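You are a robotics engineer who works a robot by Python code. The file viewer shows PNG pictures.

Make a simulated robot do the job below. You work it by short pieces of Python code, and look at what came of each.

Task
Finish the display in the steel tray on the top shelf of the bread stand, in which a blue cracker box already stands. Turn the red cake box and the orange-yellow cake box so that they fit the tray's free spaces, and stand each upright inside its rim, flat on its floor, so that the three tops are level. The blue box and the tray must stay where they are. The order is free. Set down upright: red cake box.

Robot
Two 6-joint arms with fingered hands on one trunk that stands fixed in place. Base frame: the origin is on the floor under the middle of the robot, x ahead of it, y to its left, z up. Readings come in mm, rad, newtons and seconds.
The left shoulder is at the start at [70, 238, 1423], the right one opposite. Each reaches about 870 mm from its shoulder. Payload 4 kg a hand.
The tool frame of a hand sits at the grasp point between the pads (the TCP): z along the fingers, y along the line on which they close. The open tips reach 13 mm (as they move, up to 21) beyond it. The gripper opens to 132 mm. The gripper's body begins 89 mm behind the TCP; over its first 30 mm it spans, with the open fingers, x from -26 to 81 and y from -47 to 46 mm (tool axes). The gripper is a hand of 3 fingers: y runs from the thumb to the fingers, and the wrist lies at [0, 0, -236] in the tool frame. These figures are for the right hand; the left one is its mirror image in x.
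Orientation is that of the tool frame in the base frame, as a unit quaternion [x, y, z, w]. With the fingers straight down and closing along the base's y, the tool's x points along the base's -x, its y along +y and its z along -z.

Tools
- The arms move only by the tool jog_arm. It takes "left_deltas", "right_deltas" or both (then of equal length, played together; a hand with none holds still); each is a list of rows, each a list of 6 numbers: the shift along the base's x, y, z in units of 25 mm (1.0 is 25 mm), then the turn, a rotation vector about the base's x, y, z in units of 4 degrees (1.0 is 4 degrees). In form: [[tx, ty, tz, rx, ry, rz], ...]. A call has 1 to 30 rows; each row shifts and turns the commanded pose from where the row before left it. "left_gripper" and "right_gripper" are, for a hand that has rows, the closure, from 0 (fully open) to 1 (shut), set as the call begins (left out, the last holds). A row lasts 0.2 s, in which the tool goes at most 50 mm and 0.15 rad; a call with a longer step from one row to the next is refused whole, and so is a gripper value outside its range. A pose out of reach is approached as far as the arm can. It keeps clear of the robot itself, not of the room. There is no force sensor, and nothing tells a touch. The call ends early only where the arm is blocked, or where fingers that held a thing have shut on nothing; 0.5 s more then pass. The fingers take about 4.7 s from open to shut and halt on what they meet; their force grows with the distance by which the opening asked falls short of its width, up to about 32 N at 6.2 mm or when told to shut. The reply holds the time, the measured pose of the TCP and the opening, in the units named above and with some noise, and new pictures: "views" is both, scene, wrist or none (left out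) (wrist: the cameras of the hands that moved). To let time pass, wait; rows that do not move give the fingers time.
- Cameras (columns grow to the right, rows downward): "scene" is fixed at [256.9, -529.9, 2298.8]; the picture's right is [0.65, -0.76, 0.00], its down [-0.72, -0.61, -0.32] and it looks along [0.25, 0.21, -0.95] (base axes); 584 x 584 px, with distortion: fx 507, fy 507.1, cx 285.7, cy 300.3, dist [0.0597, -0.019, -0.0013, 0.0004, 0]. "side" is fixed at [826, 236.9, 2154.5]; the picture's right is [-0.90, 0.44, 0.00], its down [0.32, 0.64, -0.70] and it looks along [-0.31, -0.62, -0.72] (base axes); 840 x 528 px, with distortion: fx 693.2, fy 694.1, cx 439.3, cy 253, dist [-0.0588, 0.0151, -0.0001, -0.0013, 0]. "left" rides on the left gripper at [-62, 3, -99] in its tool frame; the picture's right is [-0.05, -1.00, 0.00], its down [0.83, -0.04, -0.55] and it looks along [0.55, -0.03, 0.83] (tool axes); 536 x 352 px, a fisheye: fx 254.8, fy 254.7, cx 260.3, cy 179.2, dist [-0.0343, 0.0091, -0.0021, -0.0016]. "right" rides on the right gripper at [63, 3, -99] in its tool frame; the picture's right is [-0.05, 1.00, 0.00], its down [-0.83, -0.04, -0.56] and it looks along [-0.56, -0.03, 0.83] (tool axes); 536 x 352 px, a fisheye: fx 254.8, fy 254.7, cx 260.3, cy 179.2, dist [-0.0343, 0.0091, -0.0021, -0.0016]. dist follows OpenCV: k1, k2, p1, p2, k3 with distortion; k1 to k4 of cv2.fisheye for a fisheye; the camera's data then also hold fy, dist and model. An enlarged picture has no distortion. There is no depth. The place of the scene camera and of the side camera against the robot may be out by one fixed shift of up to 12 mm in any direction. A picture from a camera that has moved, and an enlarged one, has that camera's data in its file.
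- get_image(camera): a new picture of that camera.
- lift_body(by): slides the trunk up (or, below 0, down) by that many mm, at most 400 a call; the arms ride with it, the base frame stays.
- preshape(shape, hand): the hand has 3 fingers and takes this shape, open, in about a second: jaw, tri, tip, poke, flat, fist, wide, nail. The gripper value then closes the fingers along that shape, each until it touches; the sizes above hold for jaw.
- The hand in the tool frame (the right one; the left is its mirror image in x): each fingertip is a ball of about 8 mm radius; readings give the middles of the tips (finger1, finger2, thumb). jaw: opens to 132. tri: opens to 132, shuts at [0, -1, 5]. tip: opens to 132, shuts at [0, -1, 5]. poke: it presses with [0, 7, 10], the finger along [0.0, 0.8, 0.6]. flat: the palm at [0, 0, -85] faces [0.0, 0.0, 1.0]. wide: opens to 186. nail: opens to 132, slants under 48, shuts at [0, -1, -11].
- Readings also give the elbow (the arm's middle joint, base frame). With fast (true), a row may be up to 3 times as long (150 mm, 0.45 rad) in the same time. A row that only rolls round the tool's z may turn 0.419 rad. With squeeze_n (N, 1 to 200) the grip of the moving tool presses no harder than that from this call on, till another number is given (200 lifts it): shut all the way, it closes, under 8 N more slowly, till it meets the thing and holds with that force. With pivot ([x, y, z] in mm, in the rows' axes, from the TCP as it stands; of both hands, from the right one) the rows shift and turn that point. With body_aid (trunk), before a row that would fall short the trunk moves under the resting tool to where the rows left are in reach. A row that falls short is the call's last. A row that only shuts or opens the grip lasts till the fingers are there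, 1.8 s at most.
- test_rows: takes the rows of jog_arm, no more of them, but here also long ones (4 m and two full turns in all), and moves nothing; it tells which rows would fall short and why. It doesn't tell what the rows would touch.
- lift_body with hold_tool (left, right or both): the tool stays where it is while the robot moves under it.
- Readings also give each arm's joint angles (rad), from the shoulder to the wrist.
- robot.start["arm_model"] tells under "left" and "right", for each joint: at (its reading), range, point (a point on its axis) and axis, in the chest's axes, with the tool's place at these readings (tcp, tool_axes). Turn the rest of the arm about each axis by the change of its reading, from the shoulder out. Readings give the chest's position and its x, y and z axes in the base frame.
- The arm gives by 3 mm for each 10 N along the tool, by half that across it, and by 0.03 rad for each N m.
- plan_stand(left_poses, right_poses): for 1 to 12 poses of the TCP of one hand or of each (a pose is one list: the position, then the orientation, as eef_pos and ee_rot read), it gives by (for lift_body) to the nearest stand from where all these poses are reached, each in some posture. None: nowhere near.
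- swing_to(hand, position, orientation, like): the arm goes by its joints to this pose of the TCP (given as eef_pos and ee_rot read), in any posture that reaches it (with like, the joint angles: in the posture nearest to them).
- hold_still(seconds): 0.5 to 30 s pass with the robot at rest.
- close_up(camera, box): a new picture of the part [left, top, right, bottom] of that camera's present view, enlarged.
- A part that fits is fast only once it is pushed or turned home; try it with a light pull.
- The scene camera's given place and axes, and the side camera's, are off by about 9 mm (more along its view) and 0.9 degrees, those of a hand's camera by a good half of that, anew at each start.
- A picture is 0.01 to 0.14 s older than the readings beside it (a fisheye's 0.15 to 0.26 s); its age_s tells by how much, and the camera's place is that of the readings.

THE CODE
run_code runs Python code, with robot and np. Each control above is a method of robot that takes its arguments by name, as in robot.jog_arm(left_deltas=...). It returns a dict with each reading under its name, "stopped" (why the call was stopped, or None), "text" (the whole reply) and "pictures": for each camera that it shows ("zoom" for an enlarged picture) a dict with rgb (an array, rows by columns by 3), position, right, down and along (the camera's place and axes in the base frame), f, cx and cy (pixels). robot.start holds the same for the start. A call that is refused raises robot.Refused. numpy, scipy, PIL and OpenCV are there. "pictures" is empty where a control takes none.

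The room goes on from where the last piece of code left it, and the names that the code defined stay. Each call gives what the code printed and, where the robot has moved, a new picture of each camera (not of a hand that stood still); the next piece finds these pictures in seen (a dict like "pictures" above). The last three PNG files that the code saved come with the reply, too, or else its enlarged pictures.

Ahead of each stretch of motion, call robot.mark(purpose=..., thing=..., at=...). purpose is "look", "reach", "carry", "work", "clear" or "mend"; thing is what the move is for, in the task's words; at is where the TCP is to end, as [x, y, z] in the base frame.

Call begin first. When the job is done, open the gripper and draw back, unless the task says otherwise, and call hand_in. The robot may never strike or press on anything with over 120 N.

Request:
begin()

```text
The code runs in /workdir/runs/start0.
time_s: 0.0
left_eef_pos: [658.8, 236.3, 1441.1]
left_ee_rot: [0.0, 1.0, 0.0, 0.0]
left_width: 131.8
left_shape: jaw
left_fingertips: [[-11.9, 74.7, 4.5], [11.7, 73.6, 4.9], [-0.3, -75.2, 3.8]]
left_joint angles: [1.96, 0.0, 0.0, 0.051, 0.0, -2.007, 1.571]
left_elbow: [356.2, 235.1, 1570.6]
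right_eef_pos: [325.9, -402.8, 1442.3]
right_ee_rot: [0.0, 1.0, 0.0, -0.001]
right_width: 131.8
right_shape: jaw
right_fingertips: [[12.9, 74.3, 4.2], [-11.6, 74.4, 4.3], [0.1, -74.6, 3.9]]
right_joint angles: [0.382, 2.29, 0.0, 1.995, -0.777, 1.658, 1.887]
right_elbow: [18.6, -479.7, 1628.7]
trunk travel left (down, up): [-869.0, 71.0]
chest position: [4.4, -0.5, 1423.1]
chest axes: [[1.0, 0.0002, -0.0025], [-0.0002, 1.0, 0.0008], [0.0025, -0.0008, 1.0]]
at 0 s; pictures: scene, right, left, side
```

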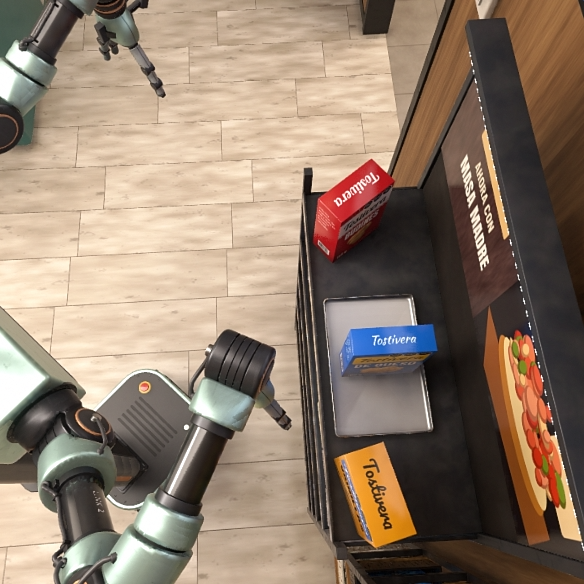

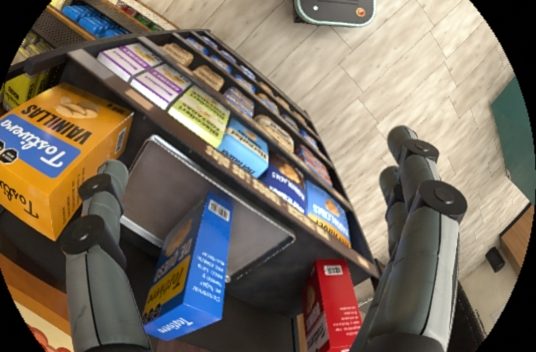

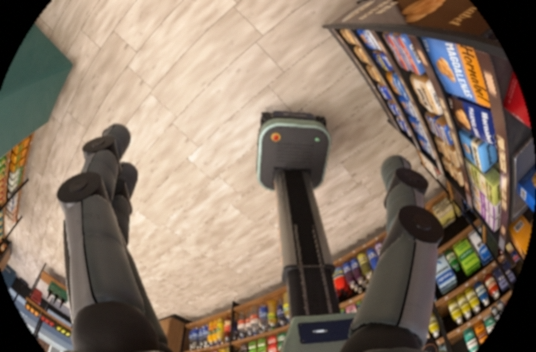

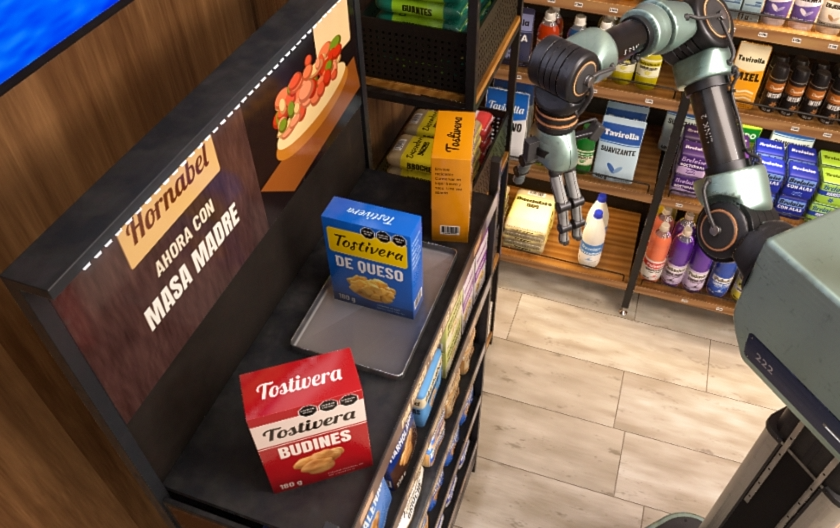

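```python
import cv2, json
from PIL import Image
s=robot.start
print(s.keys())
for k,p in s['pictures'].items():
    print(k,{a:(b if a!='rgb' else b.shape) for a,b in p.items()})
print(s['arm_model'])
z1=robot.close_up(camera='scene',box=[290,140,420,270])
z2=robot.close_up(camera='scene',box=[300,285,460,445])
z3=robot.close_up(camera='scene',box=[310,430,440,560])
for z in (z1,z2,z3): print({a:(b if a!='rgb' else b.shape) for a,b in z['pictures']['zoom'].items()})
```

```text
dict_keys(['stopped', 'text', 'time_s', 'left_eef_pos', 'left_ee_rot', 'left_width', 'left_shape', 'left_fingertips', 'left_joint angles', 'left_elbow', 'right_eef_pos', 'right_ee_rot', 'right_width', 'right_shape', 'right_fingertips', 'right_joint angles', 'right_elbow', 'trunk travel left (down, up)', 'chest position', 'chest axes', 'pictures', 'arm_model'])
scene {'position': array([ 256.9, -529.9, 2298.8]), 'right': array([ 0.648 , -0.7616,  0.    ]), 'down': array([-0.7207, -0.6132, -0.3235]), 'along': array([ 0.2464,  0.2096, -0.9462]), 'f': 507.0, 'cx': 285.7, 'cy': 300.3, 'fy': 507.1, 'dist': array([ 0.0597, -0.019 , -0.0013,  0.0004,  0.    ]), 'model': 'radial', 'age_s': 0.096, 'rgb': (584, 584, 3)}
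right {'position': array([ 264.1, -399.2, 1541. ]), 'right': array([0.0532, 0.9986, 0.0019]), 'down': array([ 0.8304, -0.0453,  0.5553]), 'along': array([ 0.5546, -0.028 , -0.8317]), 'f': 254.8, 'cx': 260.3, 'cy': 179.2, 'fy': 254.7, 'dist': array([-0.0343,  0.0091, -0.0021, -0.0016]), 'model': 'fisheye', 'age_s': 0.177, 'rgb': (352, 536, 3)}
left {'position': array([ 720.5,  239.7, 1540.9]), 'right': array([ 5.230e-02, -9.986e-01,  2.000e-04]), 'down': array([-0.8307, -0.0434,  0.555 ]), 'along': array([-0.5543, -0.0292, -0.8318]), 'f': 254.8, 'cx': 260.3, 'cy': 179.2, 'fy': 254.7, 'dist': array([-0.0343,  0.0091, -0.0021, -0.0016]), 'model': 'fisheye', 'age_s': 0.232, 'rgb': (352, 536, 3)}
side {'position': array([ 826. ,  236.9, 2154.5]), 'right': array([-0.8956,  0.4449,  0.    ]), 'down': array([ 0.3194,  0.6431, -0.696 ]), 'along': array([-0.3096, -0.6233, -0.718 ]), 'f': 693.2, 'cx': 439.3, 'cy': 253.0, 'fy': 694.1, 'dist': array([-0.0588,  0.0151, -0.0001, -0.0013,  0.    ]), 'model': 'radial', 'age_s': 0.078, 'rgb': (528, 840, 3)}
{'left': {'at': [1.95948, 0.0, 0.0, 0.05027, 0.0, -2.00678, 1.5708], 'range': [[-1.15192, 2.96706], [-0.40143, 2.56563], [0.0, 0.0], [0.03491, 2.51327], [-2.86234, 2.86234], [-2.00713, 2.00713], [-3.00197, 3.00197]], 'point': [[66.5, 169.0, 0.5], [66.5, 238.8, 0.4], [155.4, 238.9, 37.1], [351.4, 239.0, 150.3], [455.5, 239.0, 166.4], [649.4, 239.1, 258.0], [649.7, 239.0, 203.0]], 'axis': [[0.0, -1.0, 0.0008], [-0.3813, 0.0008, 0.9245], [0.0, 0.0, 0.0], [0.0, -1.0, 0.0008], [-0.9042, -0.0004, -0.4272], [0.0001, -1.0, 0.0008], [-0.0053, 0.0008, 1.0]], 'slides': [False, False, False, False, False, False, False], 'tcp': [650.7, 238.9, 21.7], 'tool_axes': [[-1.0, 0.0, -0.0053], [0.0, 1.0, -0.0008], [0.0053, -0.0008, -1.0]]}, 'right': {'at':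 [0.38275, 2.28952, 0.0, 1.99456, -0.77737, 1.65876, 1.88635], 'range': [[-1.15192, 2.96706], [-0.40143, 2.56563], [0.0, 0.0], [0.03491, 2.51327], [-2.86234, 2.86234], [-2.00713, 2.00713], [-3.00197, 3.00197]], 'point': [[66.5, -166.7, 0.7], [66.5, -236.5, 0.8], [42.7, -308.8, 59.5], [14.9, -477.6, 207.8], [115.1, -466.9, 238.3], [318.2, -400.5, 257.9], [318.4, -400.5, 202.9]], 'axis': [[0.0, -1.0, 0.0008], [-0.9267, -0.0003, -0.3757], [0.0, 0.0, 0.0], [-0.2828, 0.659, 0.6969], [0.9465, 0.3095, 0.0914], [-0.3106, 0.9505, -0.0022], [0.004, -0.001, -1.0]], 'slides': [False, False, False, False, False, False, False], 'tcp': [319.1, -400.7, 21.6], 'tool_axes': [[-1.0, -0.0002, -0.004], [-0.0002, 1.0, -0.001], [0.004, -0.001, -1.0]]}}
{'position': array([ 256.9, -529.9, 2298.8]), 'right': array([ 0.648 , -0.7616,  0.    ]), 'down': array([-0.7207, -0.6132, -0.3235]), 'along': array([ 0.2464,  0.2096, -0.9462]), 'f': 2287.5, 'cx': -19.1, 'cy': 718.8, 'age_s': 0.096, 'rgb': (584, 584, 3)}
{'position': array([ 256.9, -529.9, 2298.8]), 'right': array([ 0.648 , -0.7616,  0.    ]), 'down': array([-0.7207, -0.6132, -0.3235]), 'along': array([ 0.2464,  0.2096, -0.9462]), 'f': 1857.7, 'cx': -51.3, 'cy': 55.8, 'age_s': 0.096, 'rgb': (584, 584, 3)}
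{'position': array([ 256.9, -529.9, 2298.8]), 'right': array([ 0.648 , -0.7616,  0.    ]), 'down': array([-0.7207, -0.6132, -0.3235]), 'along': array([ 0.2464,  0.2096, -0.9462]), 'f': 2294.7, 'cx': -108.5, 'cy': -579.8, 'age_s': 0.096, 'rgb': (584, 584, 3)}
at 0 s; pictures: 002_zoom.png, 003_zoom.png, 004_zoom.png
```

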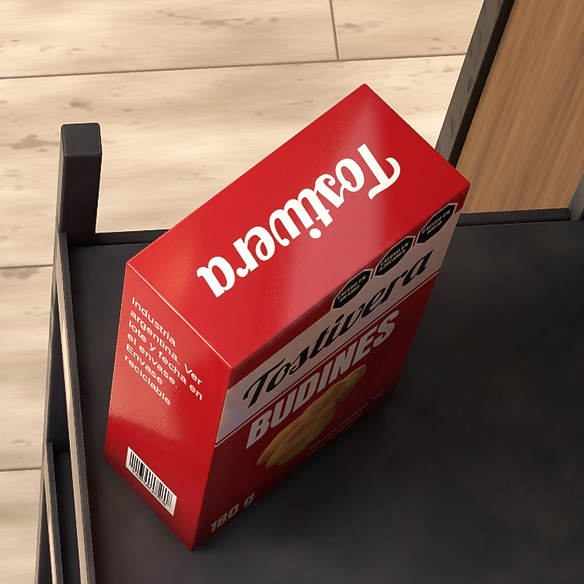

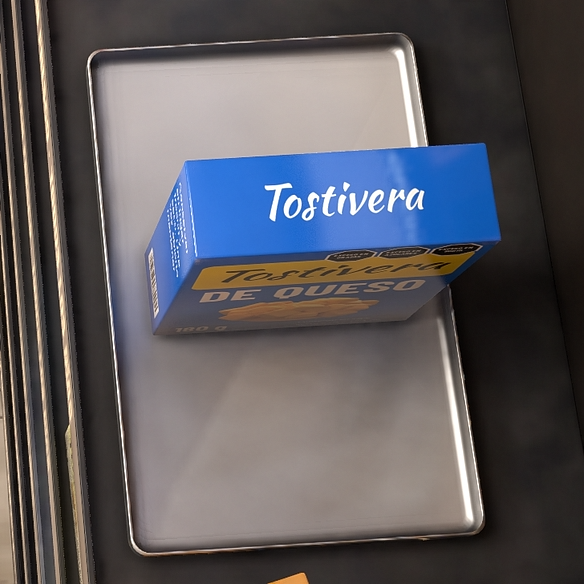

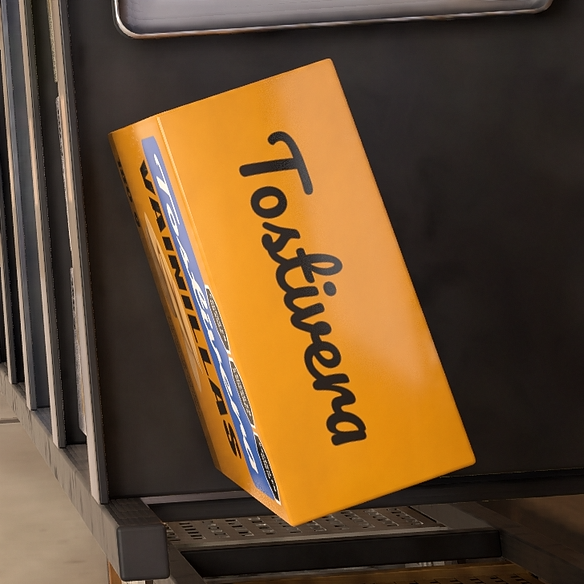

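```python
y1=robot.close_up(camera='side',box=[210,330,400,510])
y2=robot.close_up(camera='side',box=[275,185,475,390])
y3=robot.close_up(camera='side',box=[380,100,530,255])
for z in (y1,y2,y3): print({a:(b if a!='rgb' else b.shape) for a,b in z['pictures']['zoom'].items()})
```

```text
{'position': array([ 826. ,  236.9, 2154.5]), 'right': array([-0.8956,  0.4449,  0.    ]), 'down': array([ 0.3194,  0.6431, -0.696 ]), 'along': array([-0.3096, -0.6233, -0.718 ]), 'f': 1990.2, 'cx': 809.4, 'cy': -220.9, 'age_s': 0.078, 'rgb': (526, 840, 3)}
{'position': array([ 826. ,  236.9, 2154.5]), 'right': array([-0.8956,  0.4449,  0.    ]), 'down': array([ 0.3194,  0.6431, -0.696 ]), 'along': array([-0.3096, -0.6233, -0.718 ]), 'f': 1772.3, 'cx': 585.1, 'cy': 174.2, 'age_s': 0.078, 'rgb': (526, 840, 3)}
{'position': array([ 826. ,  236.9, 2154.5]), 'right': array([-0.8956,  0.4449,  0.    ]), 'down': array([ 0.3194,  0.6431, -0.696 ]), 'along': array([-0.3096, -0.6233, -0.718 ]), 'f': 2345.2, 'cx': 366.4, 'cy': 519.0, 'age_s': 0.078, 'rgb': (526, 840, 3)}
at 0 s; pictures: 005_zoom.png, 006_zoom.png, 007_zoom.png
```

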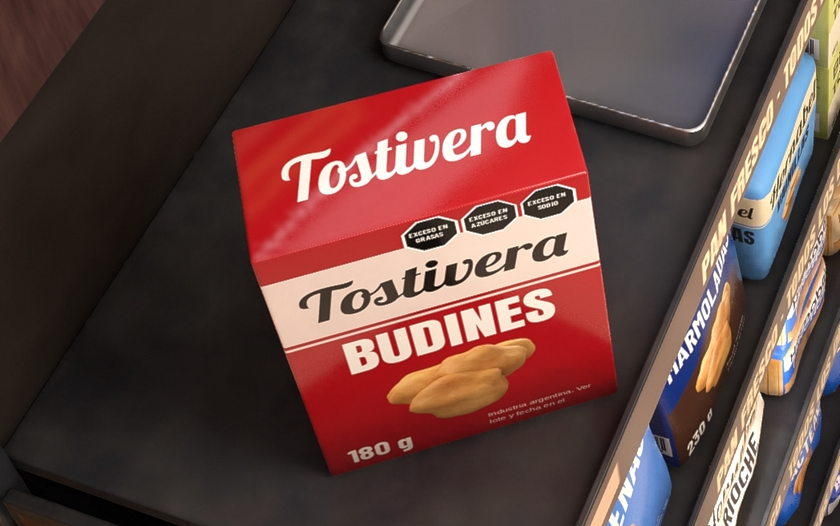

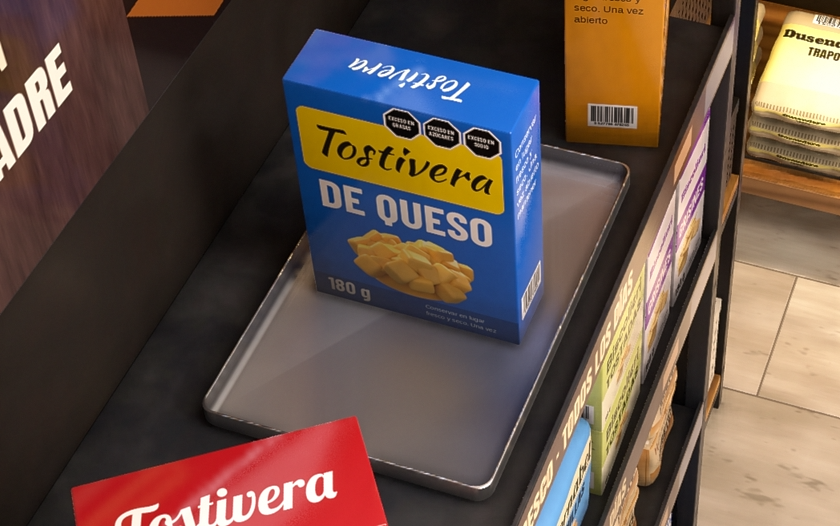

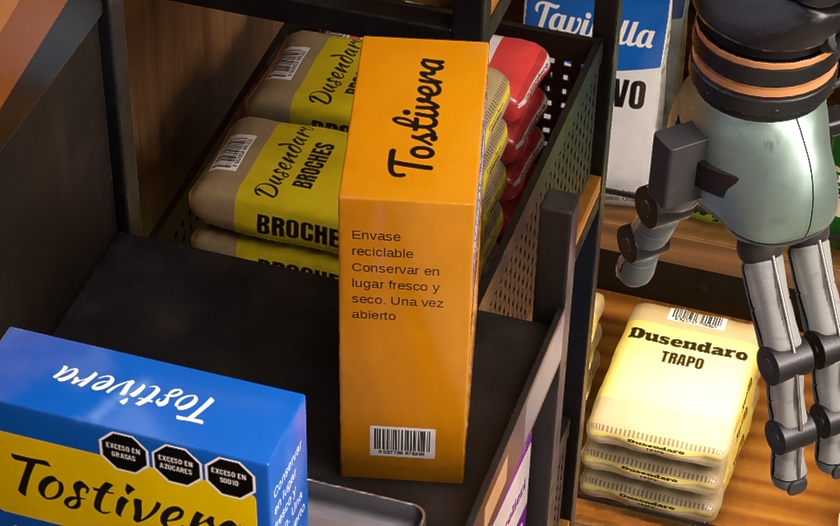

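```python
Z1,Z2,Z3,Y1,Y2,Y3=[z['pictures']['zoom'] for z in (z1,z2,z3,y1,y2,y3)]
def ray(p,uv):
    u,v=uv
    fy=p.get('fy',p['f'])
    if 'dist' in p:
        K=np.array([[p['f'],0,p['cx']],[0,fy,p['cy']],[0,0,1]])
        pt=np.array([[[u,v]]],float)
        if p['model']=='fisheye': x,y=cv2.fisheye.undistortPoints(pt,K,np.array(p['dist']))[0,0]
        else: x,y=cv2.undistortPoints(pt,K,np.array(p['dist']))[0,0]
    else:
        x=(u-p['cx'])/p['f']; y=(v-p['cy'])/fy
    d=p['along']+x*p['right']+y*p['down']
    return np.array(p['position'],float), d/np.linalg.norm(d)
def tri(*obs):
    A=np.zeros((3,3));b=np.zeros(3);R=[]
    for p,uv in obs:
        o,d=ray(p,uv);M=np.eye(3)-np.outer(d,d);A+=M;b+=M@o;R.append((o,M))
    x=np.linalg.solve(A,b)
    return x,[np.linalg.norm(M@(x-o)) for o,M in R]
def onz(p,uv,z):
    o,d=ray(p,uv);return o+d*(z-o[2])/d[2]
def proj(p,X):
    X=np.atleast_2d(np.array(X,float))-p['position']
    c=np.stack([X@p['right'],X@p['down'],X@p['along']],1)
    fy=p.get('fy',p['f'])
    K=np.array([[p['f'],0,p['cx']],[0,fy,p['cy']],[0,0,1]])
    if 'dist' in p:
        if p['model']=='fisheye': return cv2.fisheye.projectPoints(c[None],np.zeros(3),np.zeros(3),K,np.array(p['dist']))[0][0]
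        return cv2.projectPoints(c,np.zeros(3),np.zeros(3),K,np.array(p['dist']))[0][:,0]
    return np.stack([p['cx']+p['f']*c[:,0]/c[:,2],p['cy']+fy*c[:,1]/c[:,2]],1)
np.set_printoptions(precision=1,suppress=True,linewidth=150)
pairs={
'rA':((Z1,(365,84)),(Y1,(252,263))),
'rB':((Z1,(469,184)),(Y1,(232,131))),
'rC':((Z1,(231,368)),(Y1,(553,51))),
'rD':((Z1,(127,263)),(Y1,(587,170))),
'rDb':((Z1,(104,458)),(Y1,(617,390))),
'bA':((Z2,(485,143)),(Y2,(283,79))),
'bB':((Z2,(501,240)),(Y2,(316,29))),
'bC':((Z2,(194,259)),(Y2,(539,79))),
'bD':((Z2,(185,160)),(Y2,(511,135))),
'bCb':((Z2,(153,334)),(Y2,(543,286))),
'bDb':((Z2,(145,250)),(Y2,(519,344))),
'oA':((Z3,(331,58)),(Y3,(340,197))),
'oB':((Z3,(475,463)),(Y3,(363,36))),
'oC':((Z3,(293,527)),(Y3,(488,42))),
'oD':((Z3,(157,115)),(Y3,(476,204))),
'oDb':((Z3,(109,133)),(Y3,(463,483))),
't1':((Z2,(91,53)),(Y2,(489,490))),
't2':((Z2,(409,37)),(Y2,(205,409))),
't4':((Z2,(135,550)),(Y2,(627,165))),
}
P={}
for k,v in pairs.items():
    x,e=tri(*v);P[k]=x;print(k,x,np.array(e))
for c in 'rbo':
    print(c,[round(np.linalg.norm(P[c+a]-P[c+b]),1) for a,b in ('AB','BC','CD','DA')])
```

```text
rA [ 841.2 -265.8 1399.3] [1.1 1.1]
rB [ 830.3 -334.2 1400.1] [2.2 2.2]
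rC [ 685.7 -310.3 1402.6] [1.3 1.3]
rD [ 696.1 -242.9 1403.2] [1.1 1.1]
rDb [ 697.  -242.5 1200.5] [1.3 1.3]
bA [ 631.8 -568.1 1404.9] [3.5 3.5]
bB [ 596.6 -603.  1404.6] [4. 4.]
bC [ 490.2 -494.1 1408.1] [4.2 4.2]
bD [ 526.5 -459.1 1406.6] [3.2 3.2]
bCb [ 490.2 -495.2 1210.4] [4.5 4.5]
bDb [ 526.7 -459.3 1206.6] [3.4 3.4]
oA [ 408.  -624.9 1402.8] [4.7 4.7]
oB [ 331.  -749.6 1401. ] [6.6 6.6]
oC [ 272.1 -712.1 1402.5] [6.5 6.5]
oD [ 349.  -587.5 1404.3] [4.5 4.5]
oDb [ 348.9 -588.3 1201.5] [4.8 4.8]
t1 [ 597.8 -356.2 1216.2] [0.9 0.9]
t2 [ 736.9 -499.6 1210.5] [2. 2.]
t4 [ 386.8 -564.6 1220.6] [6. 6.]
r [np.float64(69.3), np.float64(146.5), np.float64(68.2), np.float64(146.9)]
b [np.float64(49.6), np.float64(152.3), np.float64(50.4), np.float64(151.5)]
o [np.float64(146.6), np.float64(69.8), np.float64(146.5), np.float64(69.9)]
at 0 s; pictures: none, as the robot has not moved
```

```python
w1=robot.close_up(camera='right',box=[0,70,170,250])
w2=robot.close_up(camera='right',box=[110,120,310,350])
w3=robot.close_up(camera='right',box=[260,230,400,350])
W1,W2,W3=[z['pictures']['zoom'] for z in (w1,w2,w3)]
np.set_printoptions(precision=3)
for z in (W1,W2,W3): print({a:(b if a!='rgb' else b.shape) for a,b in z.items()})
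for i,z in enumerate((W1,W2,W3)):
    Image.fromarray(z['rgb']).resize((z['rgb'].shape[1]*2,z['rgb'].shape[0]*2),Image.BICUBIC).save(f'w{i}.png')
```

```text
{'position': array([ 264.1, -399.2, 1541. ]), 'right': array([0.053, 0.999, 0.002]), 'down': array([ 0.83 , -0.045,  0.555]), 'along': array([ 0.555, -0.028, -0.832]), 'f': 201.7, 'cx': 432.5, 'cy': 432.5, 'age_s': 0.177, 'rgb': (536, 536, 3)}
{'position': array([ 264.1, -399.2, 1541. ]), 'right': array([0.053, 0.999, 0.002]), 'down': array([ 0.83 , -0.045,  0.555]), 'along': array([ 0.555, -0.028, -0.832]), 'f': 428.4, 'cx': 400.5, 'cy': 117.4, 'age_s': 0.177, 'rgb': (536, 536, 3)}
{'position': array([ 264.1, -399.2, 1541. ]), 'right': array([0.053, 0.999, 0.002]), 'down': array([ 0.83 , -0.045,  0.555]), 'along': array([ 0.555, -0.028, -0.832]), 'f': 689.2, 'cx': 1.0, 'cy': -128.9, 'age_s': 0.177, 'rgb': (536, 536, 3)}
at 0 s; pictures: w0.png, w1.png, w2.png
```

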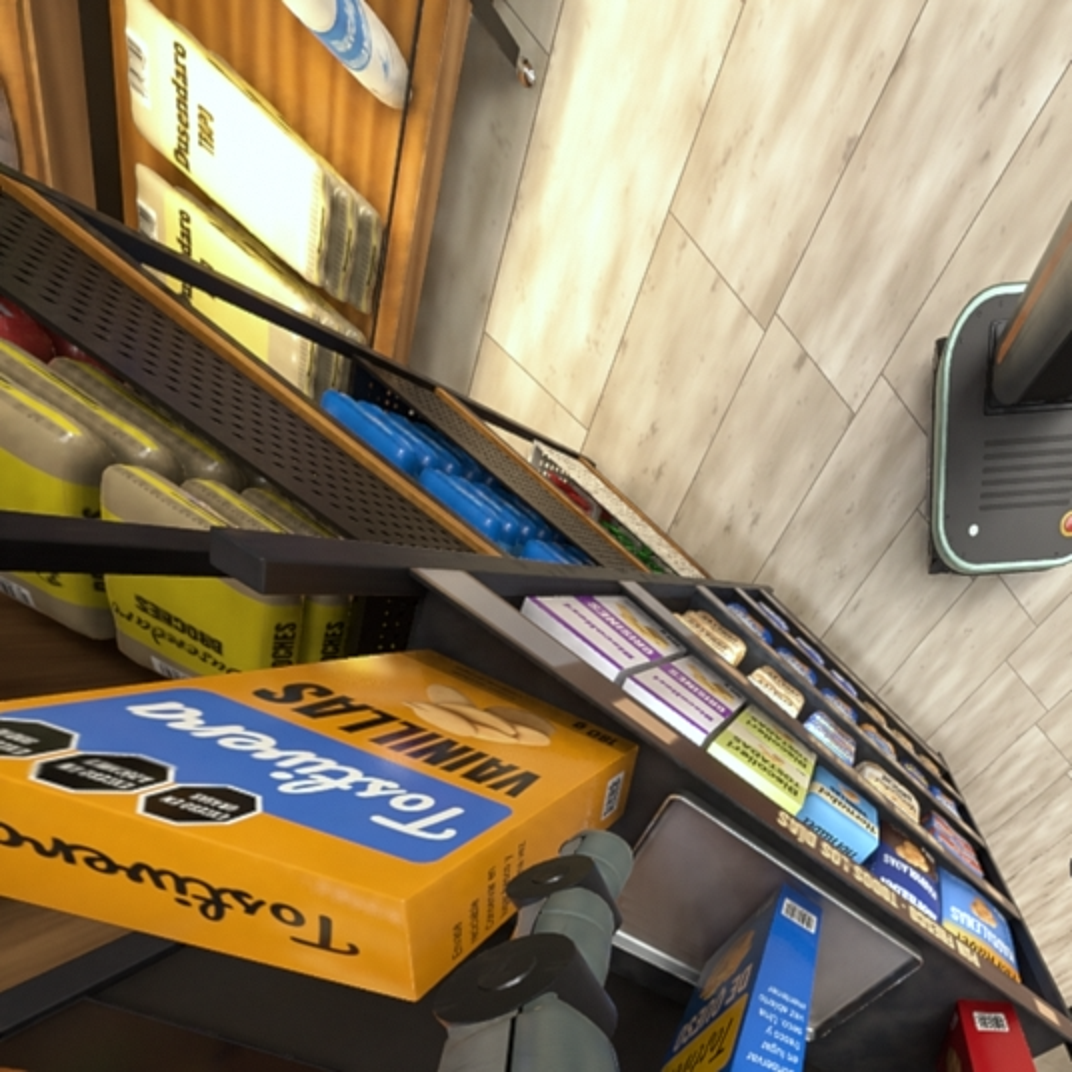

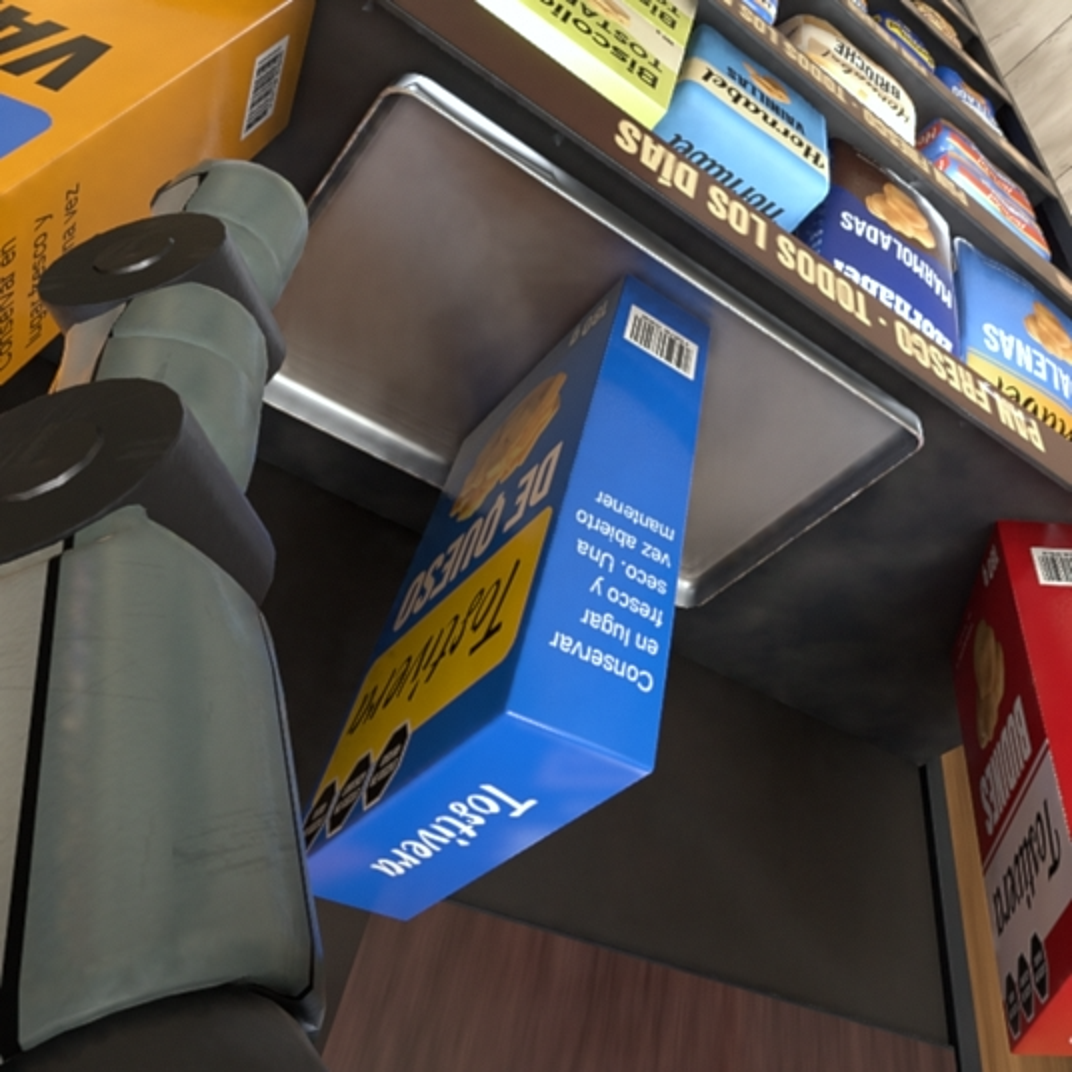

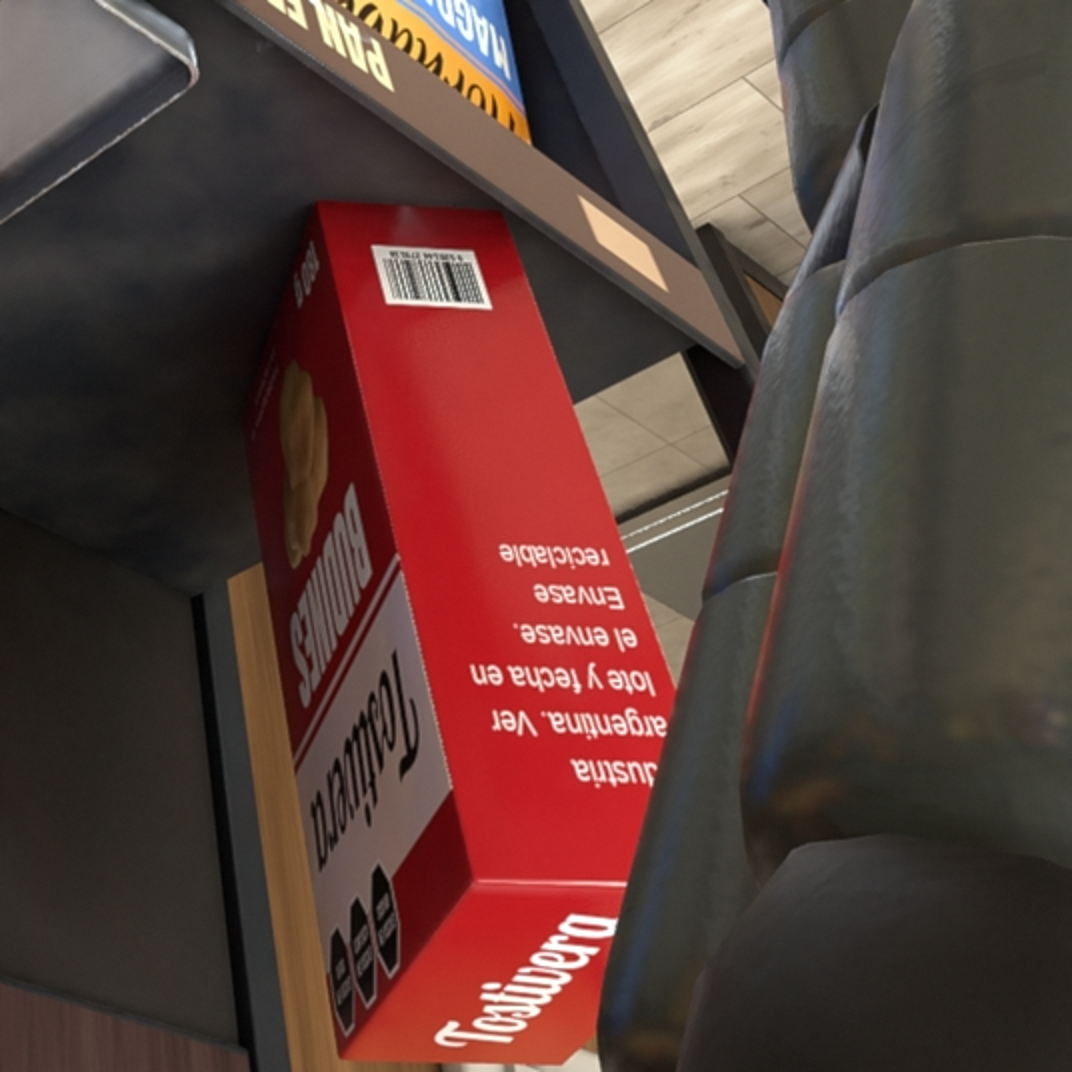

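```python
h1=robot.close_up(camera='side',box=[490,130,620,260])
h2=robot.close_up(camera='scene',box=[200,345,300,445])
h3=robot.close_up(camera='scene',box=[80,5,180,105])
H1,H2,H3=[z['pictures']['zoom'] for z in (h1,h2,h3)]
for z in (H1,H2,H3): print({a:(b if a!='rgb' else b.shape) for a,b in z.items()})
from scipy.spatial.transform import Rotation as Rot
def tips(r,h):
    return Rot.from_quat(r[h+'_ee_rot']).apply(np.array(r[h+'_fingertips']))+r[h+'_eef_pos']
for h,p in (('right',H1),('right',H2),('left',H3)):
    print(tips(s,h),proj(p,tips(s,h)))
```

```text
{'position': array([ 826. ,  236.9, 2154.5]), 'right': array([-0.896,  0.445,  0.   ]), 'down': array([ 0.319,  0.643, -0.696]), 'along': array([-0.31 , -0.623, -0.718]), 'f': 2790.0, 'cx': -48.4, 'cy': 497.3, 'age_s': 0.078, 'rgb': (526, 840, 3)}
{'position': array([ 256.9, -529.9, 2298.8]), 'right': array([ 0.648, -0.762,  0.   ]), 'down': array([-0.721, -0.613, -0.324]), 'along': array([ 0.246,  0.21 , -0.946]), 'f': 2966.4, 'cx': 500.3, 'cy': -260.3, 'age_s': 0.096, 'rgb': (584, 584, 3)}
{'position': array([ 256.9, -529.9, 2298.8]), 'right': array([ 0.648, -0.762,  0.   ]), 'down': array([-0.721, -0.613, -0.324]), 'along': array([ 0.246,  0.21 , -0.946]), 'f': 3000.5, 'cx': 1197.2, 'cy': 1714.9, 'age_s': 0.096, 'rgb': (584, 584, 3)}
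[[ 312.992 -328.5   1438.126]
 [ 337.491 -328.4   1437.977]
 [ 325.792 -477.4   1438.4  ]] [[517.174 418.771]
 [461.353 440.095]
 [277.597 195.007]]
[[ 312.992 -328.5   1438.126]
 [ 337.491 -328.4   1437.977]
 [ 325.792 -477.4   1438.4  ]] [[101.423 129.939]
 [157.709  67.385]
 [516.709 431.889]]
[[ 670.7  311.  1436.6]
 [ 647.1  309.9 1436.2]
 [ 659.1  161.1 1437.3]] [[176.158 247.752]
 [130.99  289.22 ]
 [444.615 482.809]]
at 0 s; pictures: 011_zoom.png, 012_zoom.png, 013_zoom.png
```

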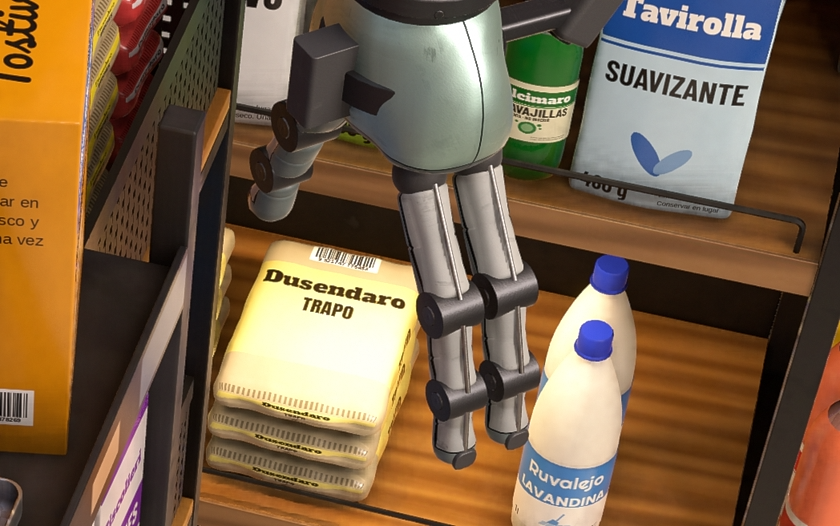

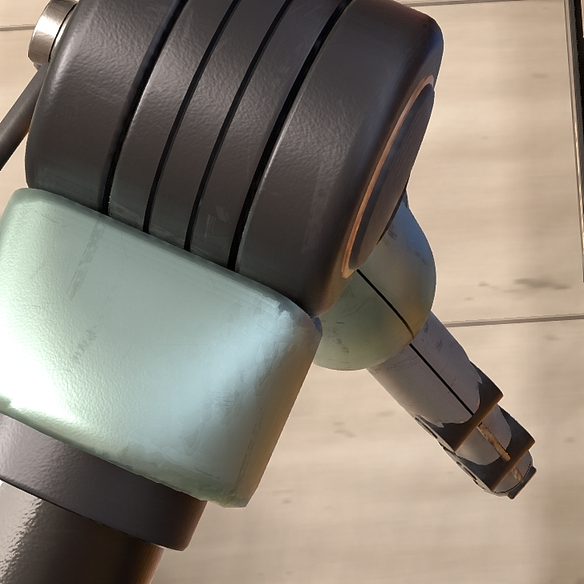

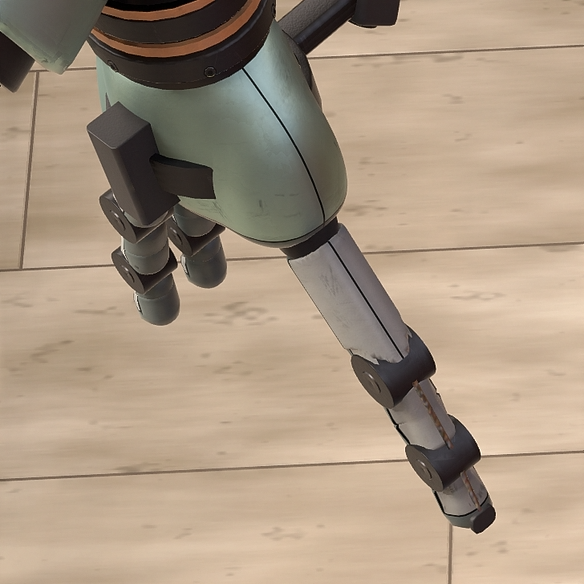

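```python
from scipy.optimize import least_squares
# box corner signs (long, thick)
sg={'r':{'A':(1,1),'B':(1,-1),'C':(-1,-1),'D':(-1,1)},
    'b':{'A':(1,1),'B':(1,-1),'C':(-1,-1),'D':(-1,1)},
    'o':{'B':(1,1),'C':(1,-1),'D':(-1,-1),'A':(-1,1)}}
def corner(b,sl,st,top):
    x,y,yaw,L,T,z0,H=b
    u=np.array([np.cos(yaw),np.sin(yaw),0]);v=np.array([-u[1],u[0],0])
    return np.array([x,y,z0+(H if top else 0)])+sl*L/2*u+st*T/2*v
obs=[]
for k,v in pairs.items():
    if k[0] in 'rbo':
        obs.append((k,'scene',*v[0]));obs.append((k,'side',*v[1]))
hv=lambda u,v:((u-0.5)/2,(v-0.5)/2)
obs+=[('rCb','scene',Z1,(193,550)),('rAb','side',Y1,(332,475)),('bAb','side',Y2,(317,290)),('oAb','side',Y3,(342,476)),('bBb','scene',Z2,(406,320)),('oCb','scene',Z3,(217,467)),
 ('oD','hand',W1,hv(405,897)),('oA','hand',W1,hv(415,1002)),('oDb','hand',W1,hv(639,745)),('oCb','hand',W1,hv(430,649)),
 ('bC','hand',W2,hv(506,711)),('bD','hand',W2,hv(653,771)),('bA','hand',W2,hv(406,921)),('bCb','hand',W2,hv(628,273)),('bDb','hand',W2,hv(709,324)),('rCb','hand',W2,hv(997,520)),
 ('rCb','hand',W3,hv(317,201)),('rDb','hand',W3,hv(501,211)),('rC','hand',W3,hv(473,881)),('rB','hand',W3,hv(339,1059))]
tr,tl=tips(s,'right'),tips(s,'left')
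known=[('side',H1,(506,424),tr[0]),('side',H1,(454,443),tr[1]),('side',H1,(270,200),tr[2]),
       ('scene',H2,(505,470),tr[2]),('scene',H3,(205,267),tl[0]),('scene',H3,(158,304),tl[1]),('scene',H3,(468,505),tl[2])]
def corr(p,c):
    # c: shift (camera axes, mm) and turn (camera axes, rad)
    q=dict(p);M=np.stack([p['right'],p['down'],p['along']],1)
    q['position']=p['position']+M@c[:3]
    M2=M@Rot.from_rotvec(c[3:]).as_matrix()
    q['right'],q['down'],q['along']=M2.T
    return q
def unpack(x):
    C={'scene':x[0:6],'side':x[6:12],'hand':x[12:18]}
    zs=x[18]
    B={'r':[*x[19:24],zs,x[24]],'o':[*x[25:30],zs,x[30]],'b':[*x[31:36],x[36],x[37]]}
    return C,B
def res(x,show=False):
    C,B=unpack(x);r=[]
    for k,c,p,uv in obs:
        X=corner(B[k[0]],*sg[k[0]][k[1]],len(k)==2)
        o,d=ray(corr(p,C[c]),uv);e=(X-o)-d*((X-o)@d);r+=list(e/0.6)
        if show:print(k,c,round(np.linalg.norm(e),2),end='; ')
    for c,p,uv,X in known:
        o,d=ray(corr(p,C[c]),uv);e=(X-o)-d*((X-o)@d);r+=list(e/1.0)
        if show:print('tip',c,round(np.linalg.norm(e),2),end='; ')
    for c,sp,sr in (('scene',7,0.01),('side',7,0.01),('hand',3,0.006)):
        r+=list(C[c][:3]/sp)+list(C[c][3:]/sr)
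    return np.array(r)
x0=np.r_[np.zeros(18),1200,763,-288,-0.16,147,69,202,340,-668,np.radians(-121.7),147,70,202,561,-531,np.radians(-45.6),152,50,1203,200]
sol=least_squares(res,x0,x_scale='jac');res(sol.x,True)
C,B=unpack(sol.x);print();print(C)
for k in B:print(k,np.array(B[k]),np.degrees(B[k][2]))
print(np.sqrt(np.diag(np.linalg.inv(sol.jac.T@sol.jac)))[18:])
```

```text
rA scene 0.54; rA side 0.44; rB scene 0.76; rB side 0.62; rC scene 0.44; rC side 0.72; rD scene 0.11; rD side 0.74; rDb scene 0.25; rDb side 0.11; bA scene 0.33; bA side 0.3; bB scene 0.27; bB side 0.62; bC scene 0.75; bC side 0.34; bD scene 0.31; bD side 0.99; bCb scene 0.46; bCb side 2.86; bDb scene 0.98; bDb side 0.51; oA scene 0.38; oA side 0.31; oB scene 0.55; oB side 0.35; oC scene 0.39; oC side 0.2; oD scene 0.5; oD side 0.68; oDb scene 0.47; oDb side 0.38; rCb scene 0.67; rAb side 0.45; bAb side 0.38; oAb side 0.46; bBb scene 0.63; oCb scene 0.16; oD hand 0.93; oA hand 0.91; oDb hand 0.47; oCb hand 0.63; bC hand 0.72; bD hand 0.43; bA hand 0.3; bCb hand 0.62; bDb hand 2.51; rCb hand 0.18; rCb hand 0.24; rDb hand 0.12; rC hand 0.5; rB hand 0.07; tip side 0.88; tip side 0.75; tip side 0.43; tip scene 0.44; tip scene 0.47; tip scene 0.81; tip scene 0.43; 
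{'scene': array([ 5.013, -6.869,  1.256,  0.004, -0.006, -0.015]), 'side': array([0.345, 2.112, 0.202, 0.004, 0.003, 0.   ]), 'hand': array([4.611, 1.803, 2.136, 0.001, 0.001, 0.002])}
r [ 762.369 -279.462   -0.148  143.438   68.204 1217.709  197.82 ] -8.482449047852931
o [ 347.277 -658.758   -2.118  143.879   68.686 1217.709  198.237] -121.33705611761803
b [ 564.352 -521.225   -0.787  148.531   49.571 1222.858  196.996] -45.07540954628206
[1.518 0.975 0.673 0.003 0.533 0.392 0.715 0.799 1.212 0.002 0.542 0.393 0.74  0.738 0.915 0.002 0.502 0.337 1.544 0.767]
at 0 s; pictures: none, as the robot has not moved
```

```python
def draw(p,cam,polys=(),pts=(),sc=2,name='o.png',Cc=None):
    q=corr(p,(Cc or C)[cam])
    im=cv2.resize(np.ascontiguousarray(p['rgb']),None,fx=sc,fy=sc,interpolation=cv2.INTER_CUBIC)
    f=lambda X:((proj(q,X)+0.5)*sc-0.5)
    for pl in polys:
        pl=np.array(pl);dense=np.concatenate([np.linspace(a,b,12) for a,b in zip(pl[:-1],pl[1:])])
        cv2.polylines(im,[np.round(f(dense)*16).astype(np.int32)],False,(0,255,0),1,cv2.LINE_AA,4)
    for X in pts:
        u=f(X)[0];cv2.drawMarker(im,(int(round(u[0])),int(round(u[1]))),(255,0,255),cv2.MARKER_CROSS,14,1)
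    Image.fromarray(im).save(name)
def boxpolys(b):
    c=[(1,1),(1,-1),(-1,-1),(-1,1),(1,1)]
    return [[corner(b,*a,t) for a in c] for t in (0,1)]+[[corner(b,*a,0),corner(b,*a,1)] for a in c[:4]]
allp=sum([boxpolys(B[k]) for k in B],[])
draw(s['pictures']['right'],'hand',allp,tr,name='o1.png')
draw(Y2,'side',allp,name='o2.png')
draw(Z2,'scene',allp,name='o3.png')
bc=np.array([*B['b'][:2],0]);ub=np.array([np.cos(B['b'][2]),np.sin(B['b'][2]),0]);vb=np.array([-ub[1],ub[0],0])
loc=lambda X:np.array([(X-bc)@ub,(X-bc)@vb,X[2]])
cs=lambda p:corr(p,C['scene']);cd=lambda p:corr(p,C['side']);ch=lambda p:corr(p,C['hand'])
for k,hh in (('t1',hv(921,430)),('t2',hv(685,600)),('t4',hv(408,76))):
    X,e=tri((cs(Z2),pairs[k][0][1]),(cd(Y2),pairs[k][1][1]),(ch(W2),hh));print(k,X,loc(X),np.array(e))
```

```text
t1 [ 599.173 -349.134 1229.59 ] [ -97.257  146.181 1229.59 ] [2.546 1.448 1.602]
t2 [ 736.727 -488.6   1229.211] [  98.627  145.087 1229.211] [1.659 1.216 1.507]
t4 [ 391.895 -555.101 1232.803] [ -97.799 -146.028 1232.803] [0.335 3.483 3.711]
at 0 s; pictures: o1.png, o2.png, o3.png
```

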